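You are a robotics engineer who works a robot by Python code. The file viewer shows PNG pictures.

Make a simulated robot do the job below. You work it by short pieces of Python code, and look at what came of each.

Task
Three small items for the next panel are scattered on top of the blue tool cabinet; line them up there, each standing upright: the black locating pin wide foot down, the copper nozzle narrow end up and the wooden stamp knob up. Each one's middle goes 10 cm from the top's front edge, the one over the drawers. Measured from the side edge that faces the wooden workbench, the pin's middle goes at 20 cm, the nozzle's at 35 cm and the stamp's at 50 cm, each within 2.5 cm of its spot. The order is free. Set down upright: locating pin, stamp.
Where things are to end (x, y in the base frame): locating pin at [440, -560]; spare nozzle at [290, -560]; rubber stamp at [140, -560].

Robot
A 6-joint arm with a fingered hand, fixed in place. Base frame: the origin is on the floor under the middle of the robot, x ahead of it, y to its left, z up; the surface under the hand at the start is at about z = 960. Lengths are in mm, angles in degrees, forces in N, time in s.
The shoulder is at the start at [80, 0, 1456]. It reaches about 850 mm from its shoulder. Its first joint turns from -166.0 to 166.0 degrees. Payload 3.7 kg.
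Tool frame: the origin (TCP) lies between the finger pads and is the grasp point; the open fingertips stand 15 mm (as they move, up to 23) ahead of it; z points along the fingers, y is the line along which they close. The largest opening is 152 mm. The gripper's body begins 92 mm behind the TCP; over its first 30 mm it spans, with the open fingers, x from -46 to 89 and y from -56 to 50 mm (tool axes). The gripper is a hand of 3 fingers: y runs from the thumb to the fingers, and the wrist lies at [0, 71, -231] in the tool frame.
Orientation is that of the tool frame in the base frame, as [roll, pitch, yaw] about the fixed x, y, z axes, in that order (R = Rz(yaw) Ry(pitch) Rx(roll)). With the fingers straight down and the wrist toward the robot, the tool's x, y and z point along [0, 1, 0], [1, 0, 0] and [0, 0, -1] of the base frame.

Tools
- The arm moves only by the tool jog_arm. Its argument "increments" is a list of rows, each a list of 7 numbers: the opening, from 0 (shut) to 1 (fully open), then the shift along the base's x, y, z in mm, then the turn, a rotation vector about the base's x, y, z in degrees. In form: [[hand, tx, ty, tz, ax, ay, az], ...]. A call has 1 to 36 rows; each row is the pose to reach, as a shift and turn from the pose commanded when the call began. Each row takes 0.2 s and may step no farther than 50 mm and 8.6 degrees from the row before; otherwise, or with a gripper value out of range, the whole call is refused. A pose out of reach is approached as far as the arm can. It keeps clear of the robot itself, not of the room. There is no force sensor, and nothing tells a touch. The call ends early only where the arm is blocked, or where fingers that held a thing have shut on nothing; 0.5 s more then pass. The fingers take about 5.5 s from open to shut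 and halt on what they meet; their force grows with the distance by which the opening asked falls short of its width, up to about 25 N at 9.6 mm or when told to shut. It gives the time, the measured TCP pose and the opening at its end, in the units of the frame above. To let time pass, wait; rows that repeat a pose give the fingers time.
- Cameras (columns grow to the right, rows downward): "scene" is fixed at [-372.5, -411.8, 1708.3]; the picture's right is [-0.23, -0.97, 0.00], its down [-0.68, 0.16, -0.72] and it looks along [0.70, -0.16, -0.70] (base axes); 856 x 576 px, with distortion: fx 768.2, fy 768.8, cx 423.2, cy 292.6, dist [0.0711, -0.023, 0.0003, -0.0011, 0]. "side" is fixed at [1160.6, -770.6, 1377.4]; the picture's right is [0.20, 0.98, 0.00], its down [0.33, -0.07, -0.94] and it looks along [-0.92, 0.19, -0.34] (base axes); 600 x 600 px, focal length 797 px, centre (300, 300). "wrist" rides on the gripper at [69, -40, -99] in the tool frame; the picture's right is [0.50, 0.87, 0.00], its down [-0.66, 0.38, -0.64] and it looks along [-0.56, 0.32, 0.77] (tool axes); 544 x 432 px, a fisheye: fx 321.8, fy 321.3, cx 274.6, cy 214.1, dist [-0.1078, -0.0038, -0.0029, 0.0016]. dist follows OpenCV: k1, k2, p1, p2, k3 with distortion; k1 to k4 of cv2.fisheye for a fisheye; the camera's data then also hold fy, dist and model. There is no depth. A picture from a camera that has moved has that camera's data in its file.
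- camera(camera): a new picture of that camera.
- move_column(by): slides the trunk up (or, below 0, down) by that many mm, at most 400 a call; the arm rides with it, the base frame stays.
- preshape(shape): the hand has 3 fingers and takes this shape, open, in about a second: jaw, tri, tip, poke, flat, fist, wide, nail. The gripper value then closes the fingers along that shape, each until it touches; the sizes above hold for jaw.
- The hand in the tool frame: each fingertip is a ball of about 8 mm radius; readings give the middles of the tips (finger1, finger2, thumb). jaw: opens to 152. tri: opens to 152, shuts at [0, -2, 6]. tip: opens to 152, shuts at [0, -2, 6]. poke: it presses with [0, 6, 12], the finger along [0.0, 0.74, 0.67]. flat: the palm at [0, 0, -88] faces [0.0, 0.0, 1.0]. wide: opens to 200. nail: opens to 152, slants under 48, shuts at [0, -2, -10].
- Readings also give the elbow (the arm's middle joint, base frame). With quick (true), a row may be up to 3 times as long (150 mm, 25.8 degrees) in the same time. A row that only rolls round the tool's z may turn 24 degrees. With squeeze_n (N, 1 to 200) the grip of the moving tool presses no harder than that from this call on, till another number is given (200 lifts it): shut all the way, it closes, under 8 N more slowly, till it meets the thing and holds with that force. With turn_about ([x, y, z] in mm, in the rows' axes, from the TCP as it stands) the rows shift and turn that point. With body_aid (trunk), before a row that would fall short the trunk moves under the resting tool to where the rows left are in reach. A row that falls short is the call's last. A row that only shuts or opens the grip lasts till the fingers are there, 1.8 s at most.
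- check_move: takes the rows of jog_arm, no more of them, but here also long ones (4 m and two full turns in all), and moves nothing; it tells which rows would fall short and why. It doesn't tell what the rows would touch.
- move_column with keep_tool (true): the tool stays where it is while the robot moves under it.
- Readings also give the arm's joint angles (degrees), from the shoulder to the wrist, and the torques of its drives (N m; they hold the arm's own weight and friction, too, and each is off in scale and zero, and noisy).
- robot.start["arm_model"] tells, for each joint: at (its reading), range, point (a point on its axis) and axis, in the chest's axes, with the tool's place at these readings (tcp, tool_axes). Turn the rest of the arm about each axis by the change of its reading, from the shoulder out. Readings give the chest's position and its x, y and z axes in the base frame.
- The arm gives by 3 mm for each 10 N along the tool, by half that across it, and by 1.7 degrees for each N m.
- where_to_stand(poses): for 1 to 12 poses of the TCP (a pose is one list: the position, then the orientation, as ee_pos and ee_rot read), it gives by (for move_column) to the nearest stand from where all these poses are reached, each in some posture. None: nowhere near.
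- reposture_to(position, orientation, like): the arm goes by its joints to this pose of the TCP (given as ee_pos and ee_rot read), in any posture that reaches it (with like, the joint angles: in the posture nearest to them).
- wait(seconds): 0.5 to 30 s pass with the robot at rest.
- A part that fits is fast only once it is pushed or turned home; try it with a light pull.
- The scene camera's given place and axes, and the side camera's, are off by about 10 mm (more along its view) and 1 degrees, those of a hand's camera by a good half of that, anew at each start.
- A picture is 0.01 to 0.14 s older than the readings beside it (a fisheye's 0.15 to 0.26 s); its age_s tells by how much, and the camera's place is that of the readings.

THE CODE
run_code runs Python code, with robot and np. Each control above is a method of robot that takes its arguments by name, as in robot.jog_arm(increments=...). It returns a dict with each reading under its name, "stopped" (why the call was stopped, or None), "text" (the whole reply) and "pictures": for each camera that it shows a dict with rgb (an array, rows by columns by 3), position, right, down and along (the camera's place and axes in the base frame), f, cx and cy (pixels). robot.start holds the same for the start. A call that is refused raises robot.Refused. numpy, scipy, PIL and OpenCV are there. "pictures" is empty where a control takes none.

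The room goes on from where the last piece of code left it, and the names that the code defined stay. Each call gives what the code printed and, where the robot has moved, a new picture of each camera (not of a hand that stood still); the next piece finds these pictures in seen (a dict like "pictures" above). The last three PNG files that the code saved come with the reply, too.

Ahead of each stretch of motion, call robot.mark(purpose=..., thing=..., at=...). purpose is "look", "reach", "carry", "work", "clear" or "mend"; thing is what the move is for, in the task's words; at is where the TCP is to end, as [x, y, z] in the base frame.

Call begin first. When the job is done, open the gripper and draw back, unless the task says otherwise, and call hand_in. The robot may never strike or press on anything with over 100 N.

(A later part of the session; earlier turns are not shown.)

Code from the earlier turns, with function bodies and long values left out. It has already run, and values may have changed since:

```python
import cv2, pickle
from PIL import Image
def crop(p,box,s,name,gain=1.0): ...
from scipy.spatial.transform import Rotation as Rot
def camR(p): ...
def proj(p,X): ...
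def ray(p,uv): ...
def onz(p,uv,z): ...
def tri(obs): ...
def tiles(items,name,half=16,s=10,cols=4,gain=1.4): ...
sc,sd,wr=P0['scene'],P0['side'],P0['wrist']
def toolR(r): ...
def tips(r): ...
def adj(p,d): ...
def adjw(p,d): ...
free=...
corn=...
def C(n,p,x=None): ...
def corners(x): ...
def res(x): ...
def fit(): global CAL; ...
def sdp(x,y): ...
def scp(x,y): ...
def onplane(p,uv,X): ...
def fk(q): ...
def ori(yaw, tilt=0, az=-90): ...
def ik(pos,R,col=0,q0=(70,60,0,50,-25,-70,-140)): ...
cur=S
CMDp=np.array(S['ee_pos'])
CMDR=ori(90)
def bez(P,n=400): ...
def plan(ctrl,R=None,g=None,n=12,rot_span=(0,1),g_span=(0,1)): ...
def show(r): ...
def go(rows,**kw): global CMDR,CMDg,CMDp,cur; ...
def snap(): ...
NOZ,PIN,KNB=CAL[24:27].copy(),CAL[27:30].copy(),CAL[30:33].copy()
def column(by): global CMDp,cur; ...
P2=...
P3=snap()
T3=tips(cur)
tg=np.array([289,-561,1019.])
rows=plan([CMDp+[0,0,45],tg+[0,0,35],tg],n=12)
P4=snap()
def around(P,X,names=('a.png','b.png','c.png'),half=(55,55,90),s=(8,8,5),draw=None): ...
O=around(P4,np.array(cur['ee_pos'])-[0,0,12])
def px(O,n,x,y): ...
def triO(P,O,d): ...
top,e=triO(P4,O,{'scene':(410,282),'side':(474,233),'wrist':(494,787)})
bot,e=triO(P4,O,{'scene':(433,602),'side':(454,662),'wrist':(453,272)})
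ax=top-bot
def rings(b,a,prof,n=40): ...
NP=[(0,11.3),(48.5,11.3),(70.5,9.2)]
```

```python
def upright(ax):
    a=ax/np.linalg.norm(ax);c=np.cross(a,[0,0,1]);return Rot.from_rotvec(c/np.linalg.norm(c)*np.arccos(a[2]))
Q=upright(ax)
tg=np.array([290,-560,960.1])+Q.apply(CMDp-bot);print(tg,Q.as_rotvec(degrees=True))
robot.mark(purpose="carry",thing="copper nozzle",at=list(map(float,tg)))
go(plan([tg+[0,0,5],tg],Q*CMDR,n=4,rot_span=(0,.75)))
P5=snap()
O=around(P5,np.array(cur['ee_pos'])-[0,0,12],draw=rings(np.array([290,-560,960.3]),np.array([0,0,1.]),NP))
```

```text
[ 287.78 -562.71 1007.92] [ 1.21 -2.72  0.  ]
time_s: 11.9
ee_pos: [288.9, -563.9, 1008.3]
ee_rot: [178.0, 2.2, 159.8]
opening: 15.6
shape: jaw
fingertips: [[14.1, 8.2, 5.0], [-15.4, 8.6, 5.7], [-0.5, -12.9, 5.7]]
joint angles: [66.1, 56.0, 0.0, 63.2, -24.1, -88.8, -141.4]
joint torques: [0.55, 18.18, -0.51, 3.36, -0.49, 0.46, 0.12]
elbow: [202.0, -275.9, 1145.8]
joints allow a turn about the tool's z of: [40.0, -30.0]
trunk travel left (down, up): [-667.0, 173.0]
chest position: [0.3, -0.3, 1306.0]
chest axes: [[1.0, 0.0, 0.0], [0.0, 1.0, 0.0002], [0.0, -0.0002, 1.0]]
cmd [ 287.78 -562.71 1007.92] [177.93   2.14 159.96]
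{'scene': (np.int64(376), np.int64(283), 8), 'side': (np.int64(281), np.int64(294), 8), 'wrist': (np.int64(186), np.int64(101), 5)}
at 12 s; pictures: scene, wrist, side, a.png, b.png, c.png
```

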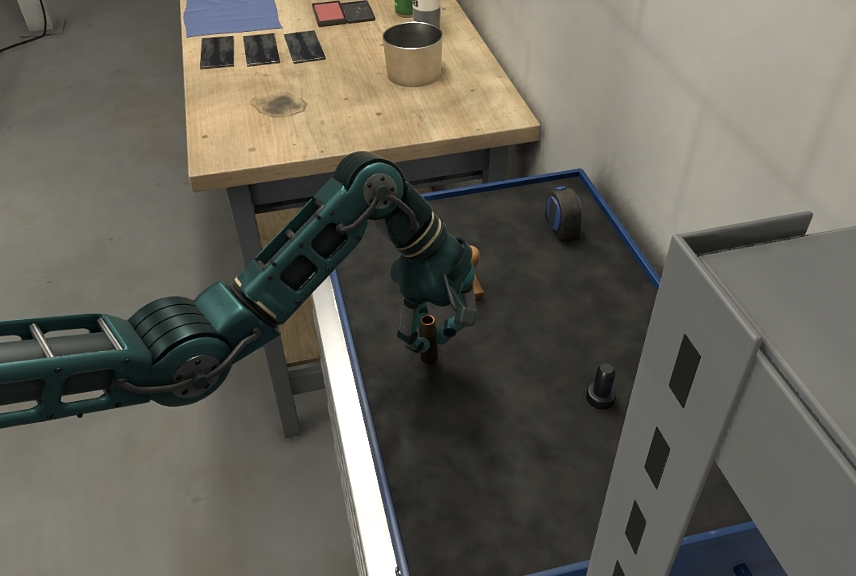

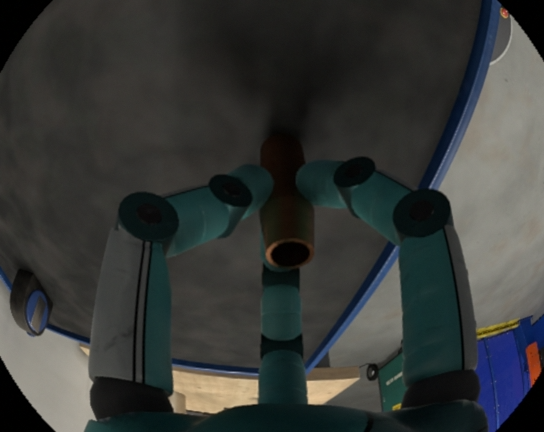

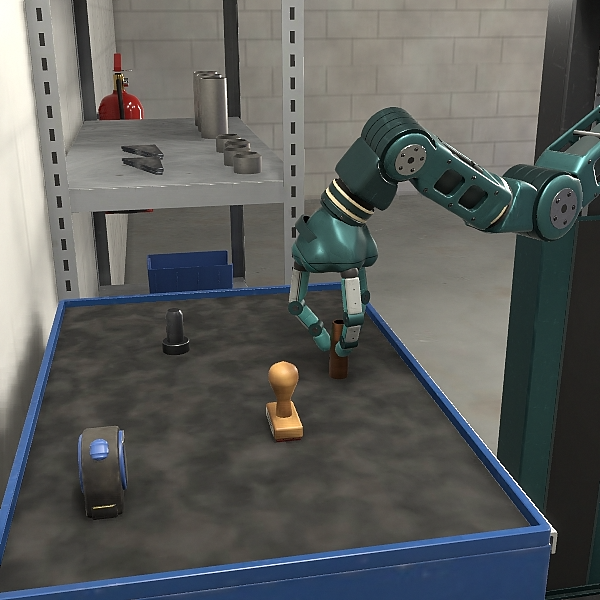

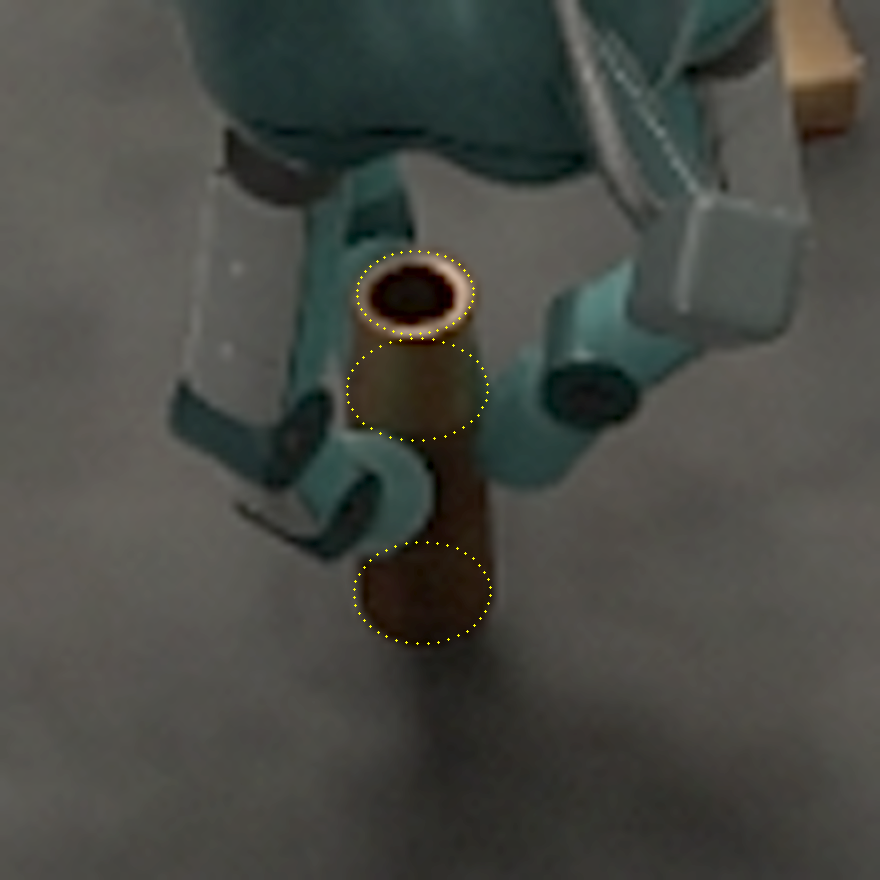

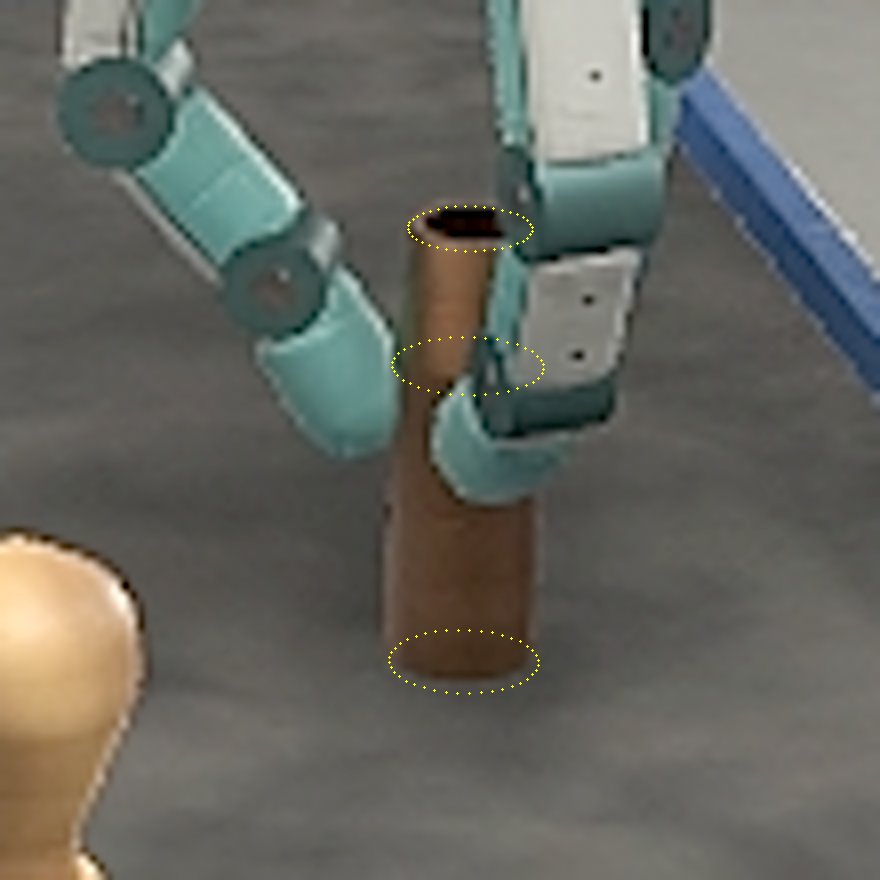

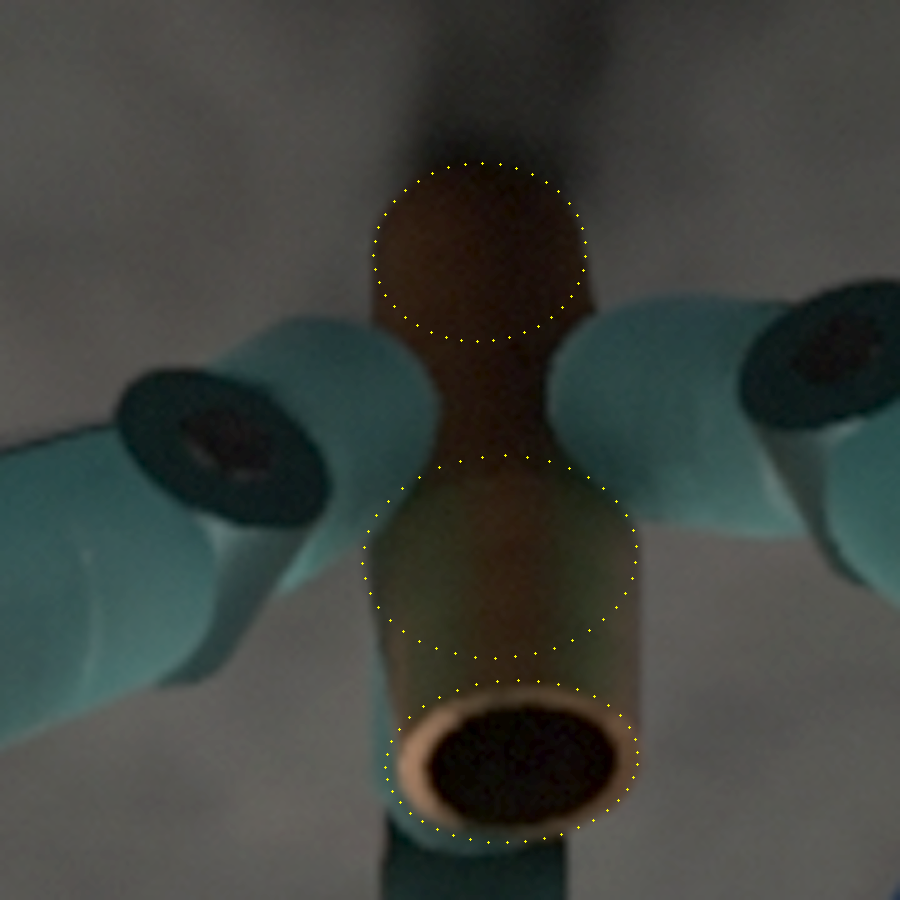

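```python
def footedge(p,b,r):
    c=C('side',p);q=proj(c,rings(np.array(b,float),np.array([0,0,1.]),[(0,r)],200));k=q[:,1].argmax();u,v=q[k]
    im=p['rgb'].astype(float);iu=int(round(u));vs=np.arange(int(v)-5,int(v)+6)
    print(round(v,1),[(int(a),int(im[a,iu-2:iu+3].mean()),int((im[a,iu-2:iu+3,0]-im[a,iu-2:iu+3,2]).mean())) for a in vs])
footedge(P2['side'],[NOZ[0],NOZ[1],960.3],11.3)
footedge(P5['side'],[290,-560.3,960.3],11.3)
Rs=ori(168,17,-63)
print(Rs.as_matrix(),Rs.as_euler('xyz',degrees=True))
for z in (1025,1075,1085):
    for col in(-150,-200):print(z,col,ik((404,-645,z),Rs,col))
```

```text
334.5 [(329, 33, 36), (330, 31, 33), (331, 27, 30), (332, 27, 28), (333, 23, 24), (334, 27, 16), (335, 42, 8), (336, 42, 4), (337, 45, 4), (338, 46, 4), (339, 48, 4)]
380.2 [(375, 21, 25), (376, 22, 25), (377, 22, 23), (378, 17, 18), (379, 38, 10), (380, 39, 5), (381, 40, 4), (382, 44, 4), (383, 47, 4), (384, 50, 5), (385, 50, 5)]
[[-0.97  0.22  0.13]
 [ 0.18  0.95 -0.26]
 [-0.18 -0.23 -0.96]] [-166.63   10.6   169.25]
1025 -150 (array([  59.,   77.,   -0.,   14.,  -37.,  -48., -118.]), np.float64(0.0))
1025 -200 (array([  59.,   76.,   -0.,   27.,  -32.,  -58., -127.]), np.float64(0.0))
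1075 -150 (array([  59.,   76.,   -0.,   27.,  -32.,  -58., -127.]), np.float64(0.0))
1075 -200 (array([  59.,   80.,   -0.,   27.,  -31.,  -62., -130.]), np.float64(0.0))
1085 -150 (array([  59.,   76.,    0.,   28.,  -32.,  -59., -128.]), np.float64(0.0))
1085 -200 (array([  59.,   82.,    0.,   26.,  -30.,  -63., -130.]), np.float64(0.0))
at 12 s; pictures: none, as the robot has not moved
```

```python
def clearance(rows,objs,op):
    r=op/2+8;pts=[]
    for a in(30,150,270):
        d=np.array([np.cos(np.radians(a)),np.sin(np.radians(a)),0])
        for rr,z in((r,6),(r+5,-3),(r+10,-12),(r+18,-26),(r+26,-40)):pts.append(d*rr+[0,0,z])
    pts=np.array(pts);out=[]
    for w in rows:
        X=CMDp+w[1:4]+(Rot.from_rotvec(w[4:7],degrees=True)*CMDR).apply(pts)
        out.append([np.min(np.hypot(np.maximum(np.hypot(X[:,0]-x,X[:,1]-y)-rad,0),np.maximum(X[:,2]-zt,0)))-9 for x,y,rad,zt in objs])
    return np.array(out).min(0)
g=64/152
robot.mark(purpose="clear",thing="copper nozzle",at=list(map(float,CMDp-[0,0,1.5])))
go([[0,0,0,-1.5,0,0,0],[g,0,0,-1.5,0,0,0]])
zs=Rs.as_matrix()[:,2]
GS=KNB+[0.5,0,0]-2*zs
hov=GS+[0,0,55]
rows=plan([CMDp+[0,0,75],CMDp+[0,0,95],hov+[-40,30,10],hov],Rs,68/152,n=12,rot_span=(.25,.9))
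cl=clearance(rows,[(290,-560,11.5,1031),(405.5,-647,16,1039)],64);print(cl)
ck=robot.check_move(increments=rows);print(ck['text'])
if cl.min()>8 and 'every row' in ck['text'] and cur['opening']>50:
    robot.mark(purpose="reach",thing="wooden stamp",at=list(map(float,GS)))
    go(rows)
    P6=snap();r6=cur
    SP=[(62,16),(78,0),(33,7),(17,8.3)]
    O=around(P6,KNB,draw=rings(np.array([KNB[0],KNB[1],960.4]),np.array([0,0,1.]),SP))
```

```text
time_s: 13.6
ee_pos: [287.6, -562.7, 1006.8]
ee_rot: [178.0, 2.2, 159.8]
opening: 63.9
shape: jaw
fingertips: [[35.0, 19.9, 5.8], [-35.5, 20.2, 5.8], [0.2, -40.1, 6.9]]
joint angles: [66.2, 55.9, 0.0, 63.3, -24.1, -88.7, -141.4]
joint torques: [0.41, 17.29, -0.55, 4.71, -0.34, 0.44, 0.0]
elbow: [201.3, -279.2, 1142.6]
joints allow a turn about the tool's z of: [50.0, -30.0]
trunk travel left (down, up): [-667.0, 173.0]
chest position: [0.3, -0.4, 1306.0]
chest axes: [[1.0, 0.0, 0.0], [0.0, 1.0, 0.0002], [0.0, -0.0002, 1.0]]
cmd [ 287.78 -562.71 1006.42] [177.93   2.14 159.96]
[17.16 22.78]
every row is in reach
fingertips at the last pose, as now bent (base frame): [[377.0, -623.0, 1063.0], [444.0, -636.0, 1076.0], [397.0, -687.0, 1083.0]]
time_s: 16.7
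ee_pos: [406.0, -646.7, 1079.2]
ee_rot: [-166.6, 10.5, 169.1]
opening: 67.3
shape: jaw
fingertips: [[36.2, 20.9, 6.4], [-36.1, 20.3, 5.8], [0.8, -41.6, 5.7]]
joint angles: [59.1, 78.8, 0.0, 21.2, -33.1, -55.8, -125.2]
joint torques: [0.38, 18.95, -0.58, 4.13, -0.44, 0.54, -0.05]
elbow: [254.2, -290.3, 1271.3]
joints allow a turn about the tool's z of: [0.0, -30.0]
trunk travel left (down, up): [-667.0, 173.0]
chest position: [0.2, -0.4, 1305.9]
chest axes: [[1.0, 0.0, 0.0001], [0.0, 1.0, 0.0003], [-0.0001, -0.0003, 1.0]]
cmd [ 405.46 -646.46 1079.3 ] [-166.63   10.6   169.25]
{'scene': (np.int64(413), np.int64(200), 8), 'side': (np.int64(228), np.int64(320), 8), 'wrist': (np.int64(219), np.int64(50), 5)}
at 17 s; pictures: scene, wrist, side, a.png, b.png, c.png
```

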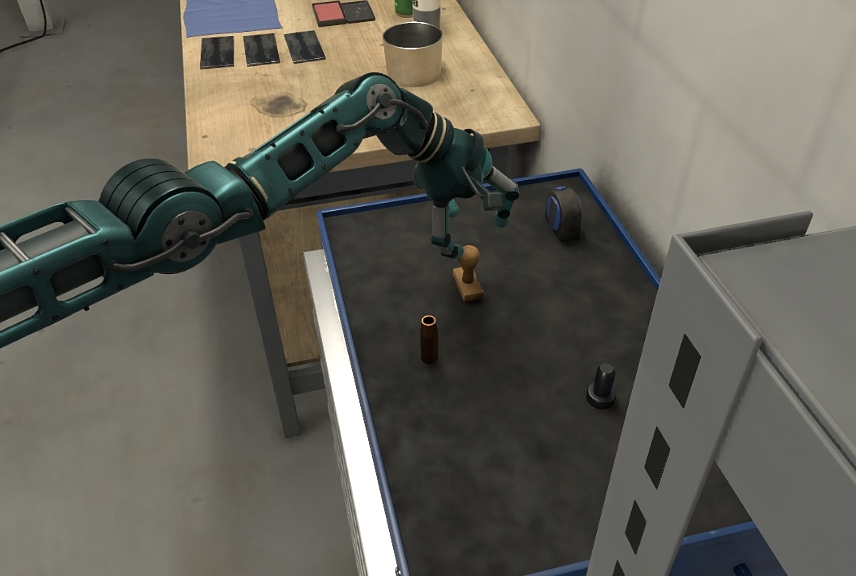

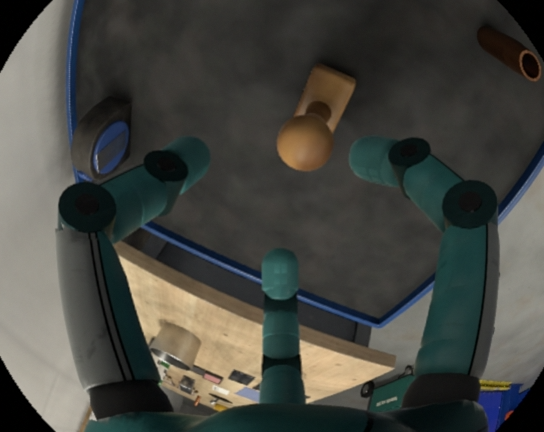

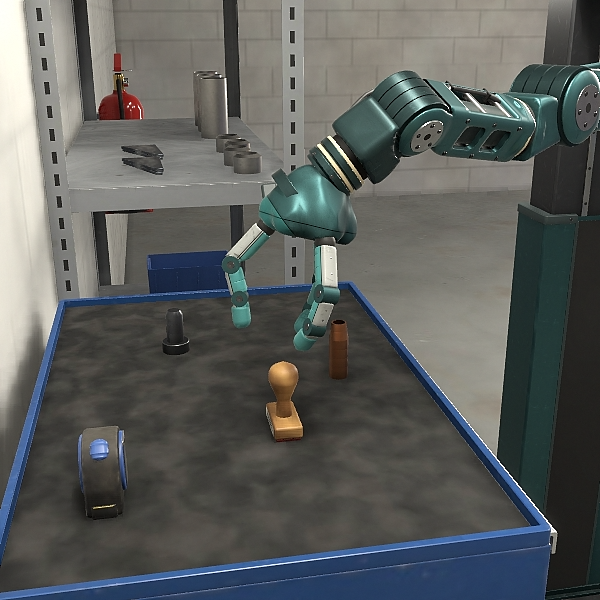

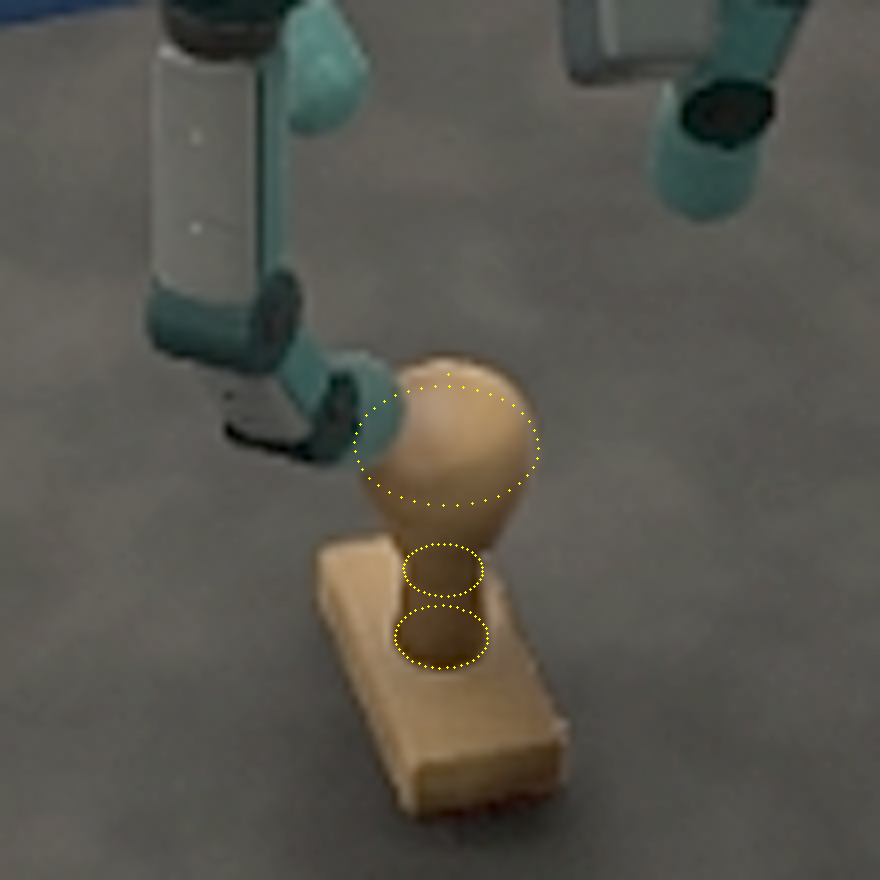

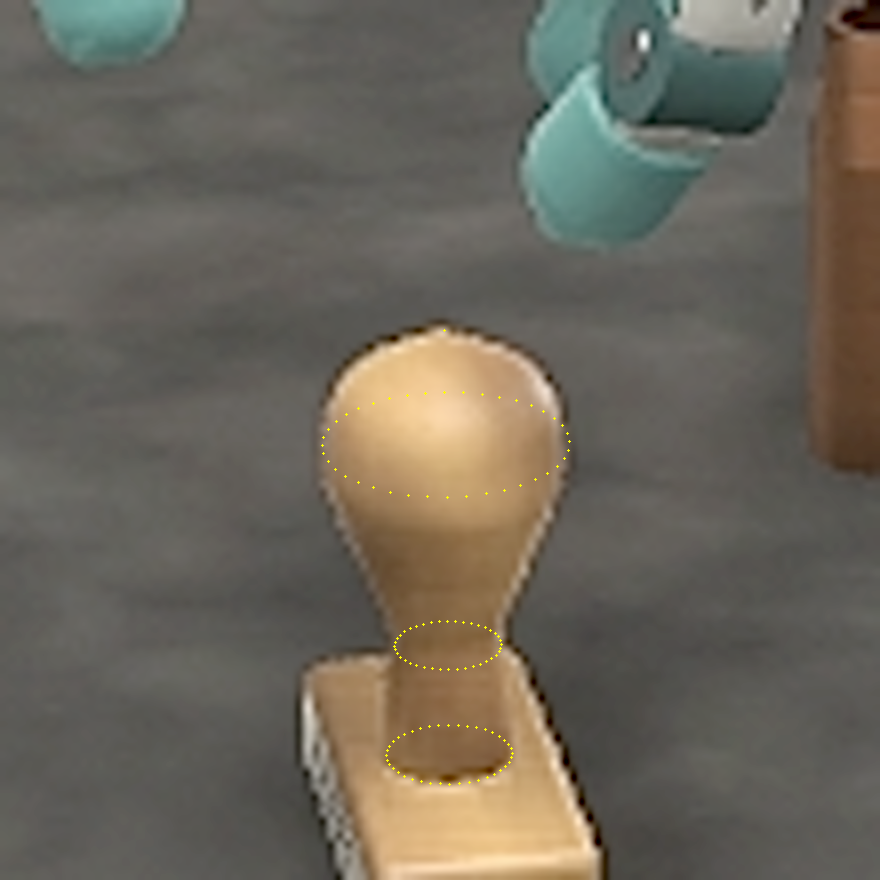

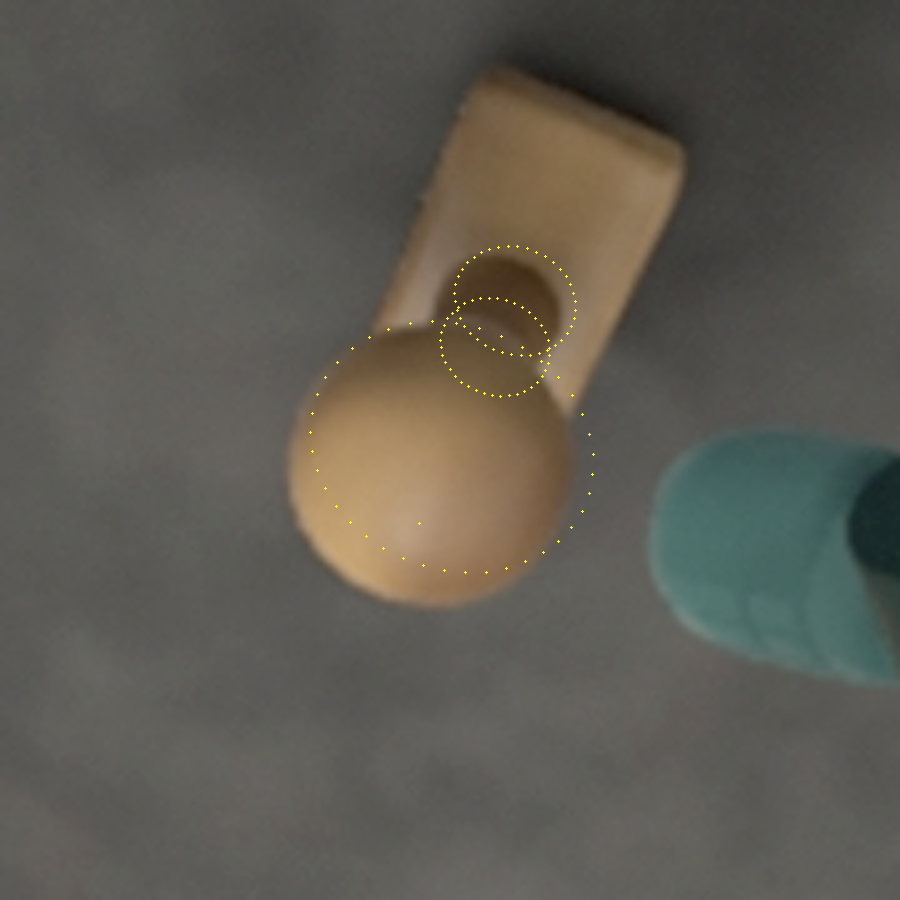

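```python
free['knob'].append(('wrist',P6['wrist'],px(O,'wrist',432,462)))
free['noz'].append(('wrist',P2['wrist'],(284,239)))
corn[0].append(('wrist',P6['wrist'],(0,0))) if False else None
fit();NOZ,PIN,KNB=CAL[24:27].copy(),CAL[27:30].copy(),CAL[30:33].copy()
column(-55)
P7=snap();r7=cur;print(tips(cur),tips(cur).mean(0))
O=around(P7,KNB,draw=rings(np.array([KNB[0],KNB[1],960.4]),np.array([0,0,1.]),SP))
```

```text
[[  -6.12    5.5    12.05    0.93   -1.11   -0.56]
 [ -10.79    0.85   -5.46   -0.16    0.22    0.64]
 [  -1.8    -0.31   -6.31    0.2    -0.11    0.42]
 [ 627.69 -466.5   968.52  660.32  441.68    0.  ]]
[ 0.01  0.27  0.02  0.52  0.2  -1.11  0.07  0.44 -0.04  0.04 -0.01 -0.18 -0.09  0.6  -0.83 -1.05  0.05  1.14  0.49  0.15 -0.2   0.25 -0.71 -0.21
 -0.12  0.25  0.   -0.09  0.46 -0.12  0.48  0.45 -0.18  0.09  0.04 -0.14  0.46 -0.53 -0.38  0.43  0.35  0.01 -1.15 -0.29  0.31  0.2  -0.04  0.12
  0.3  -0.21  0.66  0.73  0.05 -0.64 -0.49 -0.6   0.08  0.1   0.36 -0.04 -1.29  0.12  0.39 -0.35]
noz [ 132.03 -605.6  1030.56] [0.77 0.53 0.94]
pin [ 169.16 -750.84 1016.63] [0.86 0.76 1.06]
knob [ 406.73 -647.54 1022.19] [0.71 0.56 0.97]
time_s: 17.9
ee_pos: [405.0, -646.4, 1023.5]
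ee_rot: [-166.6, 10.5, 169.1]
opening: 67.3
shape: jaw
fingertips: [[36.2, 20.9, 6.4], [-36.1, 20.3, 5.8], [0.8, -41.6, 5.7]]
joint angles: [59.1, 78.9, 0.0, 20.5, -33.4, -55.4, -124.9]
joint torques: [0.77, 18.8, -0.1, 5.09, -0.59, 0.62, 0.03]
elbow: [255.5, -295.3, 1222.4]
trunk travel left (down, up): [-612.0, 228.0]
chest position: [-0.5, 0.7, 1251.6]
chest axes: [[1.0, 0.0, 0.0001], [0.0, 1.0, 0.0], [-0.0001, 0.0, 1.0]]
cmd [ 405.46 -646.46 1024.3 ]
[[ 375.59 -621.54 1006.02]
 [ 445.19 -635.4  1019.91]
 [ 395.59 -687.14 1027.38]] [ 405.46 -648.03 1017.77]
{'scene': (np.int64(413), np.int64(200), 8), 'side': (np.int64(228), np.int64(320), 8), 'wrist': (np.int64(192), np.int64(116), 5)}
at 18 s; pictures: scene, wrist, side, a.png, b.png, c.png
```

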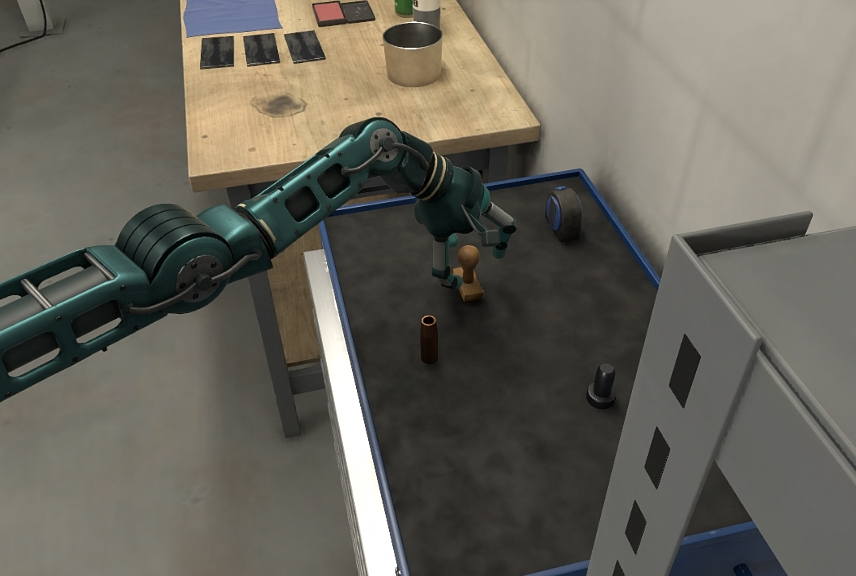

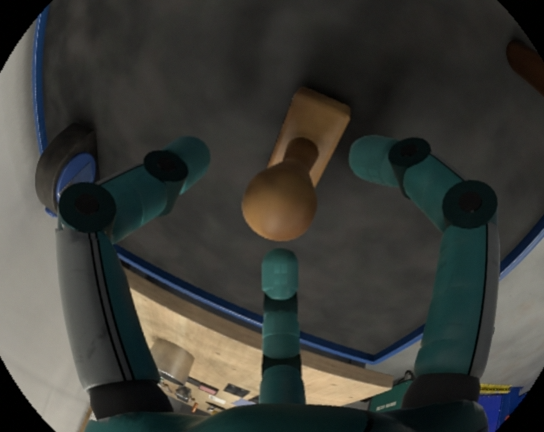

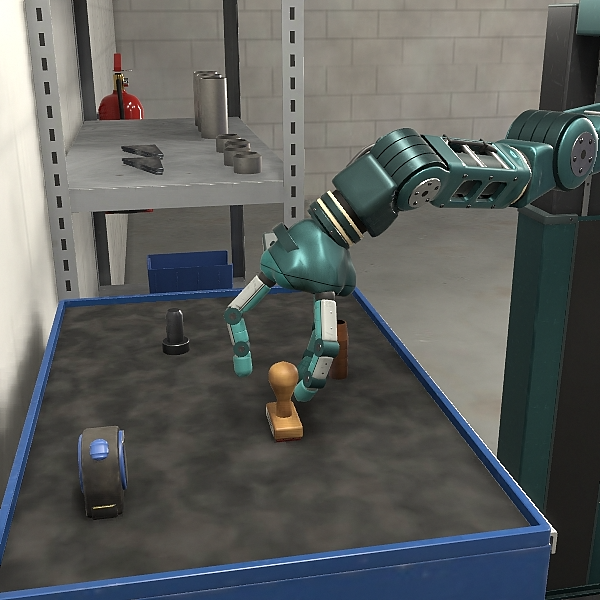

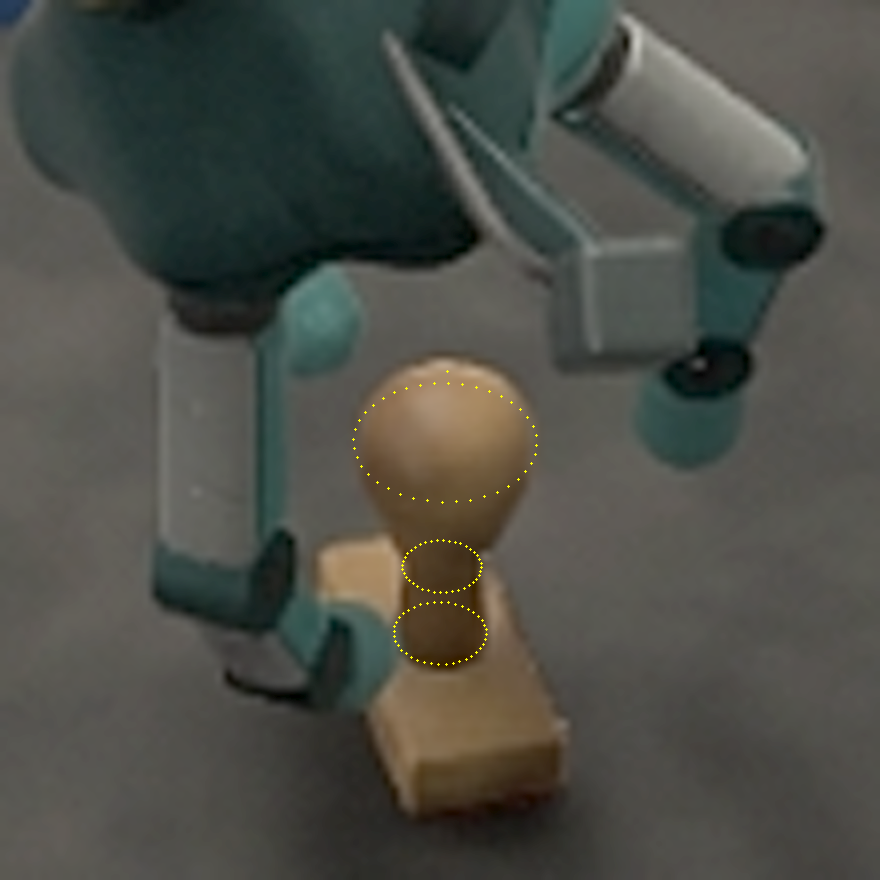

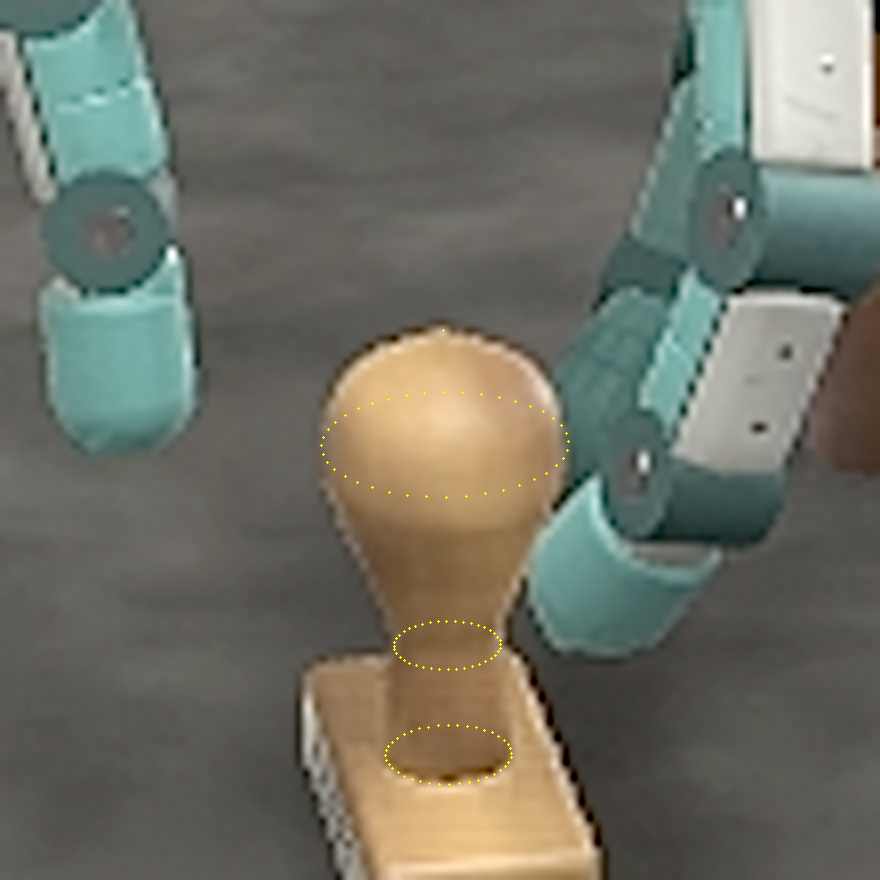

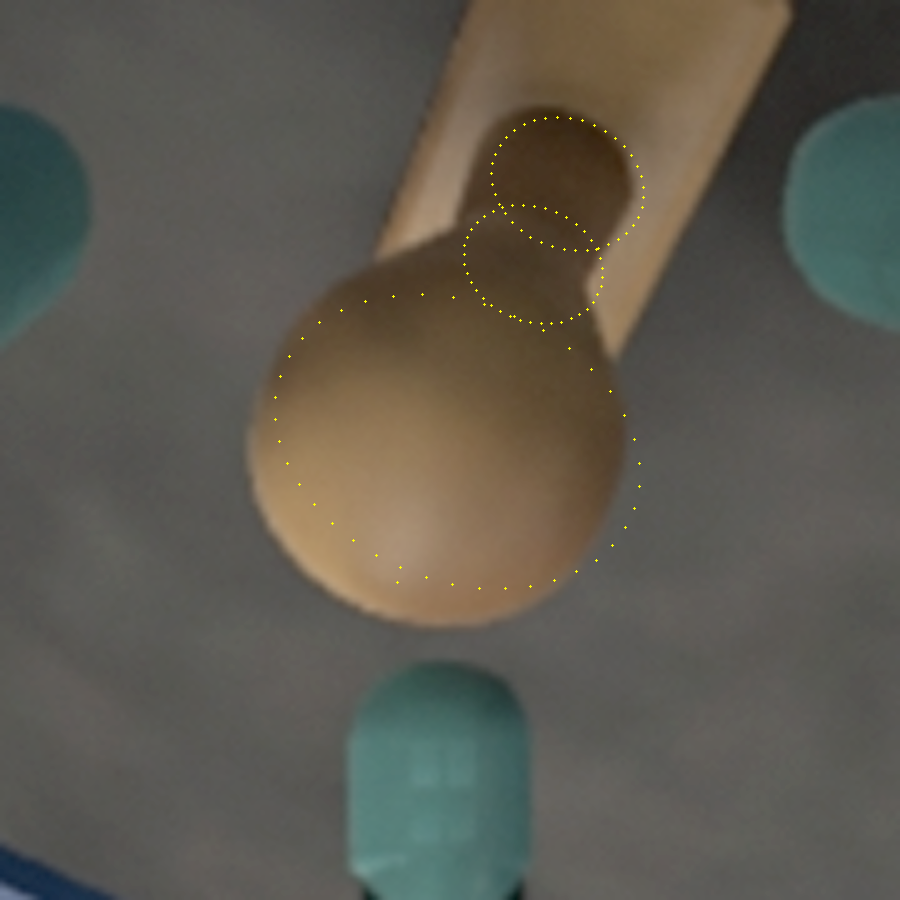

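```python
go([[0,0,0,0,0,0,0]],squeeze_n=12)
P8=snap();r8=cur;print(tips(cur),tips(cur).mean(0))
O=around(P8,KNB-[0,0,22],draw=rings(np.array([KNB[0],KNB[1],960.4]),np.array([0,0,1.]),SP))
```

```text
time_s: 20.1
ee_pos: [405.2, -648.0, 1024.2]
ee_rot: [-166.6, 10.5, 169.1]
opening: 26.6
shape: jaw
fingertips: [[19.0, 10.9, 5.2], [-18.6, 10.4, 6.0], [-0.3, -20.3, 6.0]]
joint angles: [59.1, 78.9, 0.0, 20.5, -33.4, -55.3, -124.9]
joint torques: [-0.04, 18.17, 0.0, 4.9, -0.52, 0.65, 0.09]
elbow: [255.2, -291.7, 1222.5]
joints allow a turn about the tool's z of: [0.0, -30.0]
trunk travel left (down, up): [-612.0, 228.0]
chest position: [-0.4, 0.4, 1251.6]
chest axes: [[1.0, 0.0, 0.0], [0.0, 1.0, 0.0003], [0.0, -0.0003, 1.0]]
cmd [ 405.46 -646.46 1024.3 ] [-166.63   10.6   169.25]
[[ 389.99 -635.5  1013.28]
 [ 426.28 -643.17 1019.48]
 [ 401.7  -668.85 1023.14]] [ 405.99 -649.17 1018.63]
{'scene': (np.int64(413), np.int64(212), 8), 'side': (np.int64(228), np.int64(339), 8), 'wrist': (np.int64(201), np.int64(86), 5)}
at 20 s; pictures: scene, wrist, side, a.png, b.png, c.png
```

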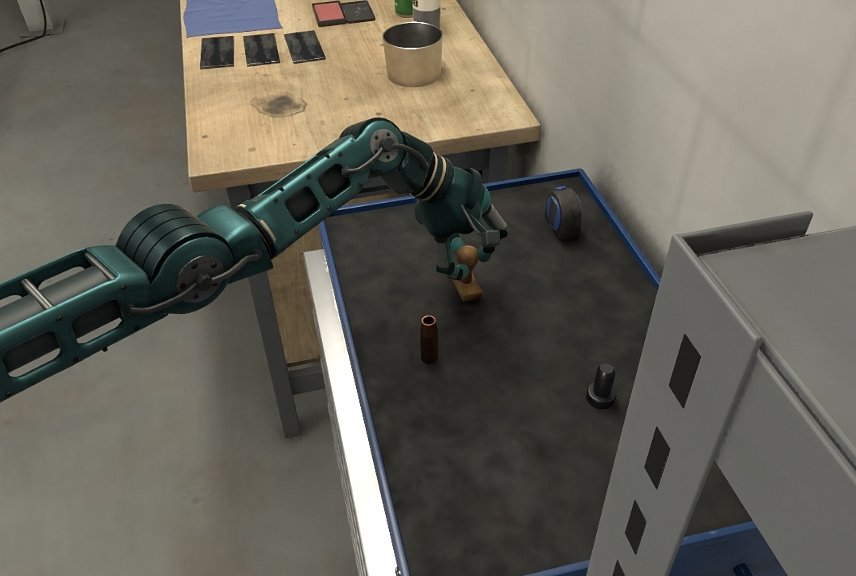

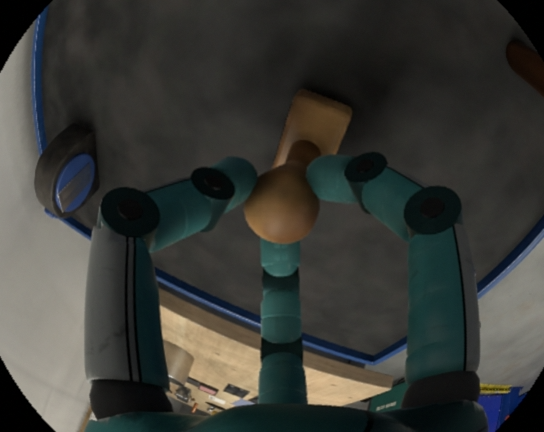

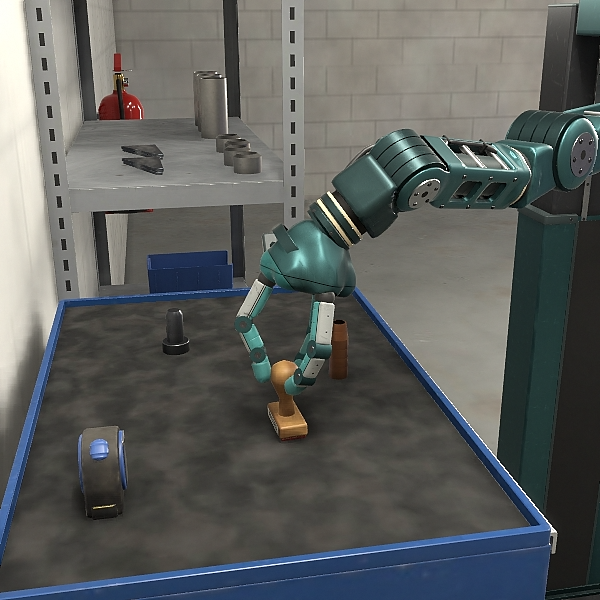

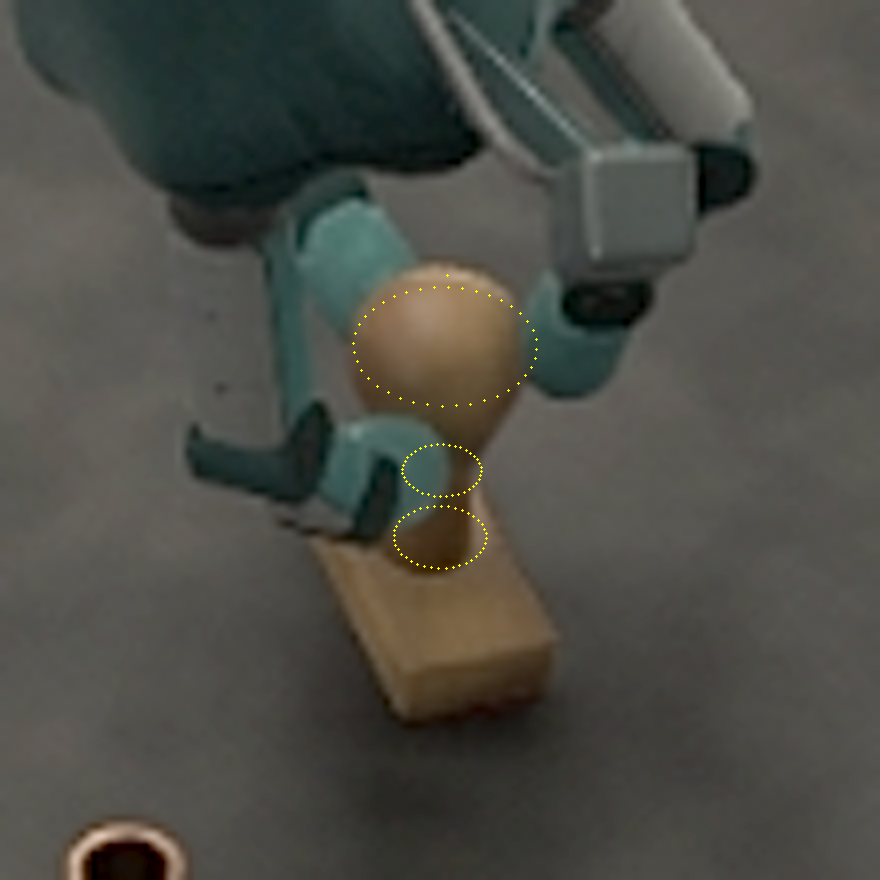

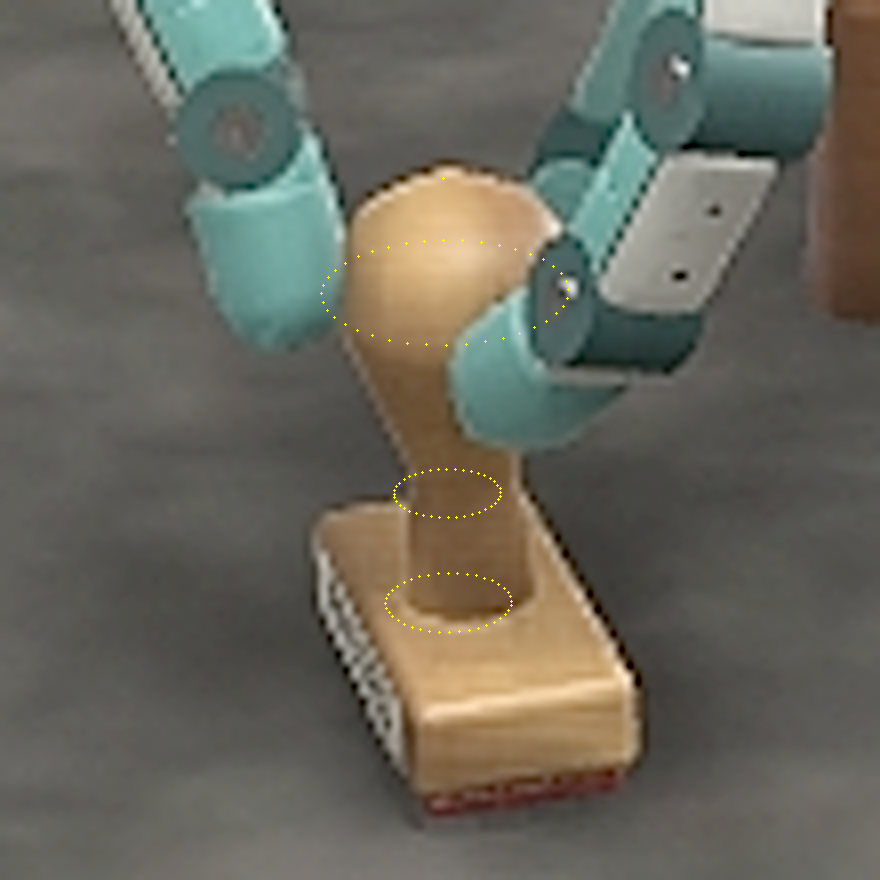

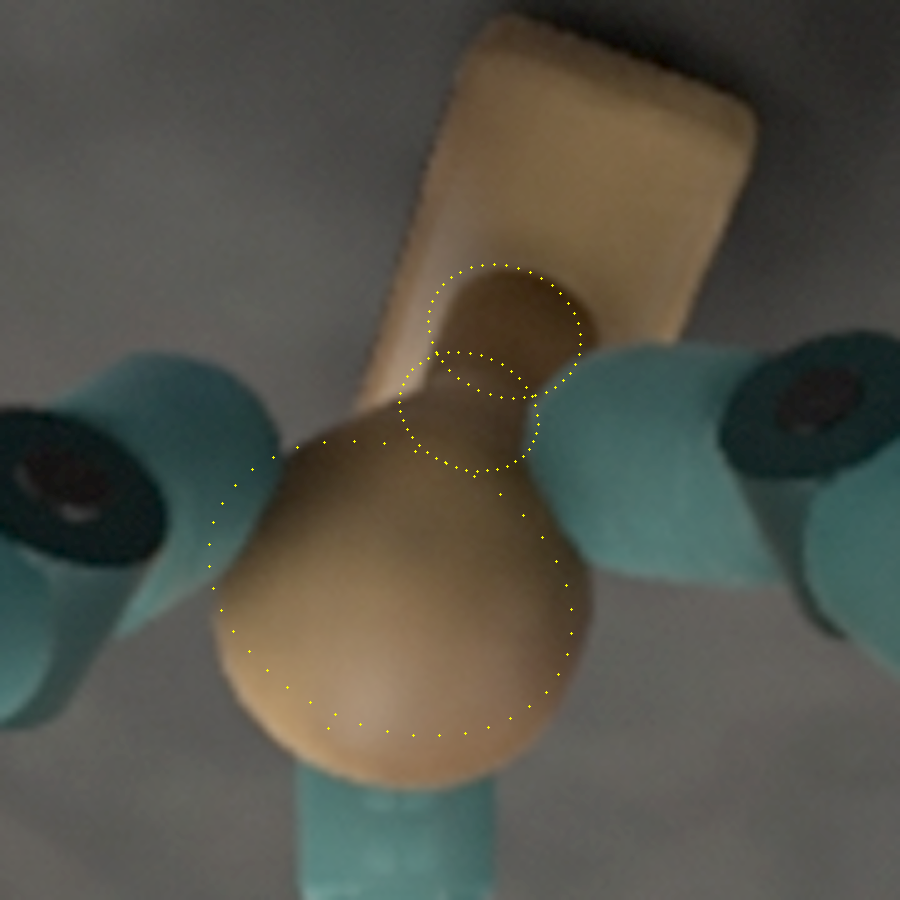

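```python
tg=np.array([139,-561,1034.])
Rn=Rot.from_euler('z',-4,degrees=True)*CMDR
rows=plan([CMDp+[0,0,90],[230,-700,1085],tg+[0,-15,75],tg],Rn,n=17)
cl=clearance(rows,[(290,-560,11.5,1031),(169,-751,18,1017)],27);print(cl)
path=CMDp+np.array(rows)[:,1:4];dn=np.hypot(path[:,0]-290,path[:,1]+560).min();print(dn,path[:,2].max(),ik(tg,Rn,-205))
ck=robot.check_move(increments=rows);print(ck['text'])
if cl.min()>20 and dn>70 and 'every row' in ck['text']:
    robot.mark(purpose="carry",thing="wooden stamp",at=[139,-561,1022])
    go(rows)
    P9=snap();r9=cur
    O=around(P9,tg-[0,0,22],draw=rings(np.array([140,-560,971.5]),np.array([0,0,1.]),SP))
```

```text
[ 71.02 106.91]
89.57724796706673 1091.2249368726011 (array([  83.,   45.,   -0.,  103.,  -11.,  -95., -160.]), np.float64(0.0))
every row is in reach
fingertips at the last pose, as now bent (base frame): [[125.0, -548.0, 1024.0], [161.0, -558.0, 1029.0], [134.0, -582.0, 1033.0]]
time_s: 24.0
ee_pos: [137.3, -562.3, 1034.6]
ee_rot: [-166.7, 10.4, 165.3]
opening: 26.1
shape: jaw
fingertips: [[19.3, 10.9, 5.1], [-18.1, 10.5, 5.3], [-0.3, -20.3, 6.0]]
joint angles: [83.1, 45.3, 0.0, 102.4, -11.1, -94.3, -159.7]
joint torques: [0.88, 15.1, -0.74, 3.52, -0.06, 0.81, 0.04]
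elbow: [113.8, -264.8, 1036.9]
joints allow a turn about the tool's z of: [60.0, -10.0]
trunk travel left (down, up): [-612.0, 228.0]
chest position: [-0.4, 0.5, 1251.6]
chest axes: [[1.0, 0.0, 0.0], [0.0, 1.0, 0.0003], [0.0, -0.0003, 1.0]]
cmd [ 139. -561. 1034.] [-166.63   10.6   165.25]
{'scene': (np.int64(405), np.int64(367), 8), 'side': (np.int64(258), np.int64(241), 8), 'wrist': (np.int64(200), np.int64(86), 5)}
at 24 s; pictures: scene, wrist, side, a.png, b.png, c.png
```

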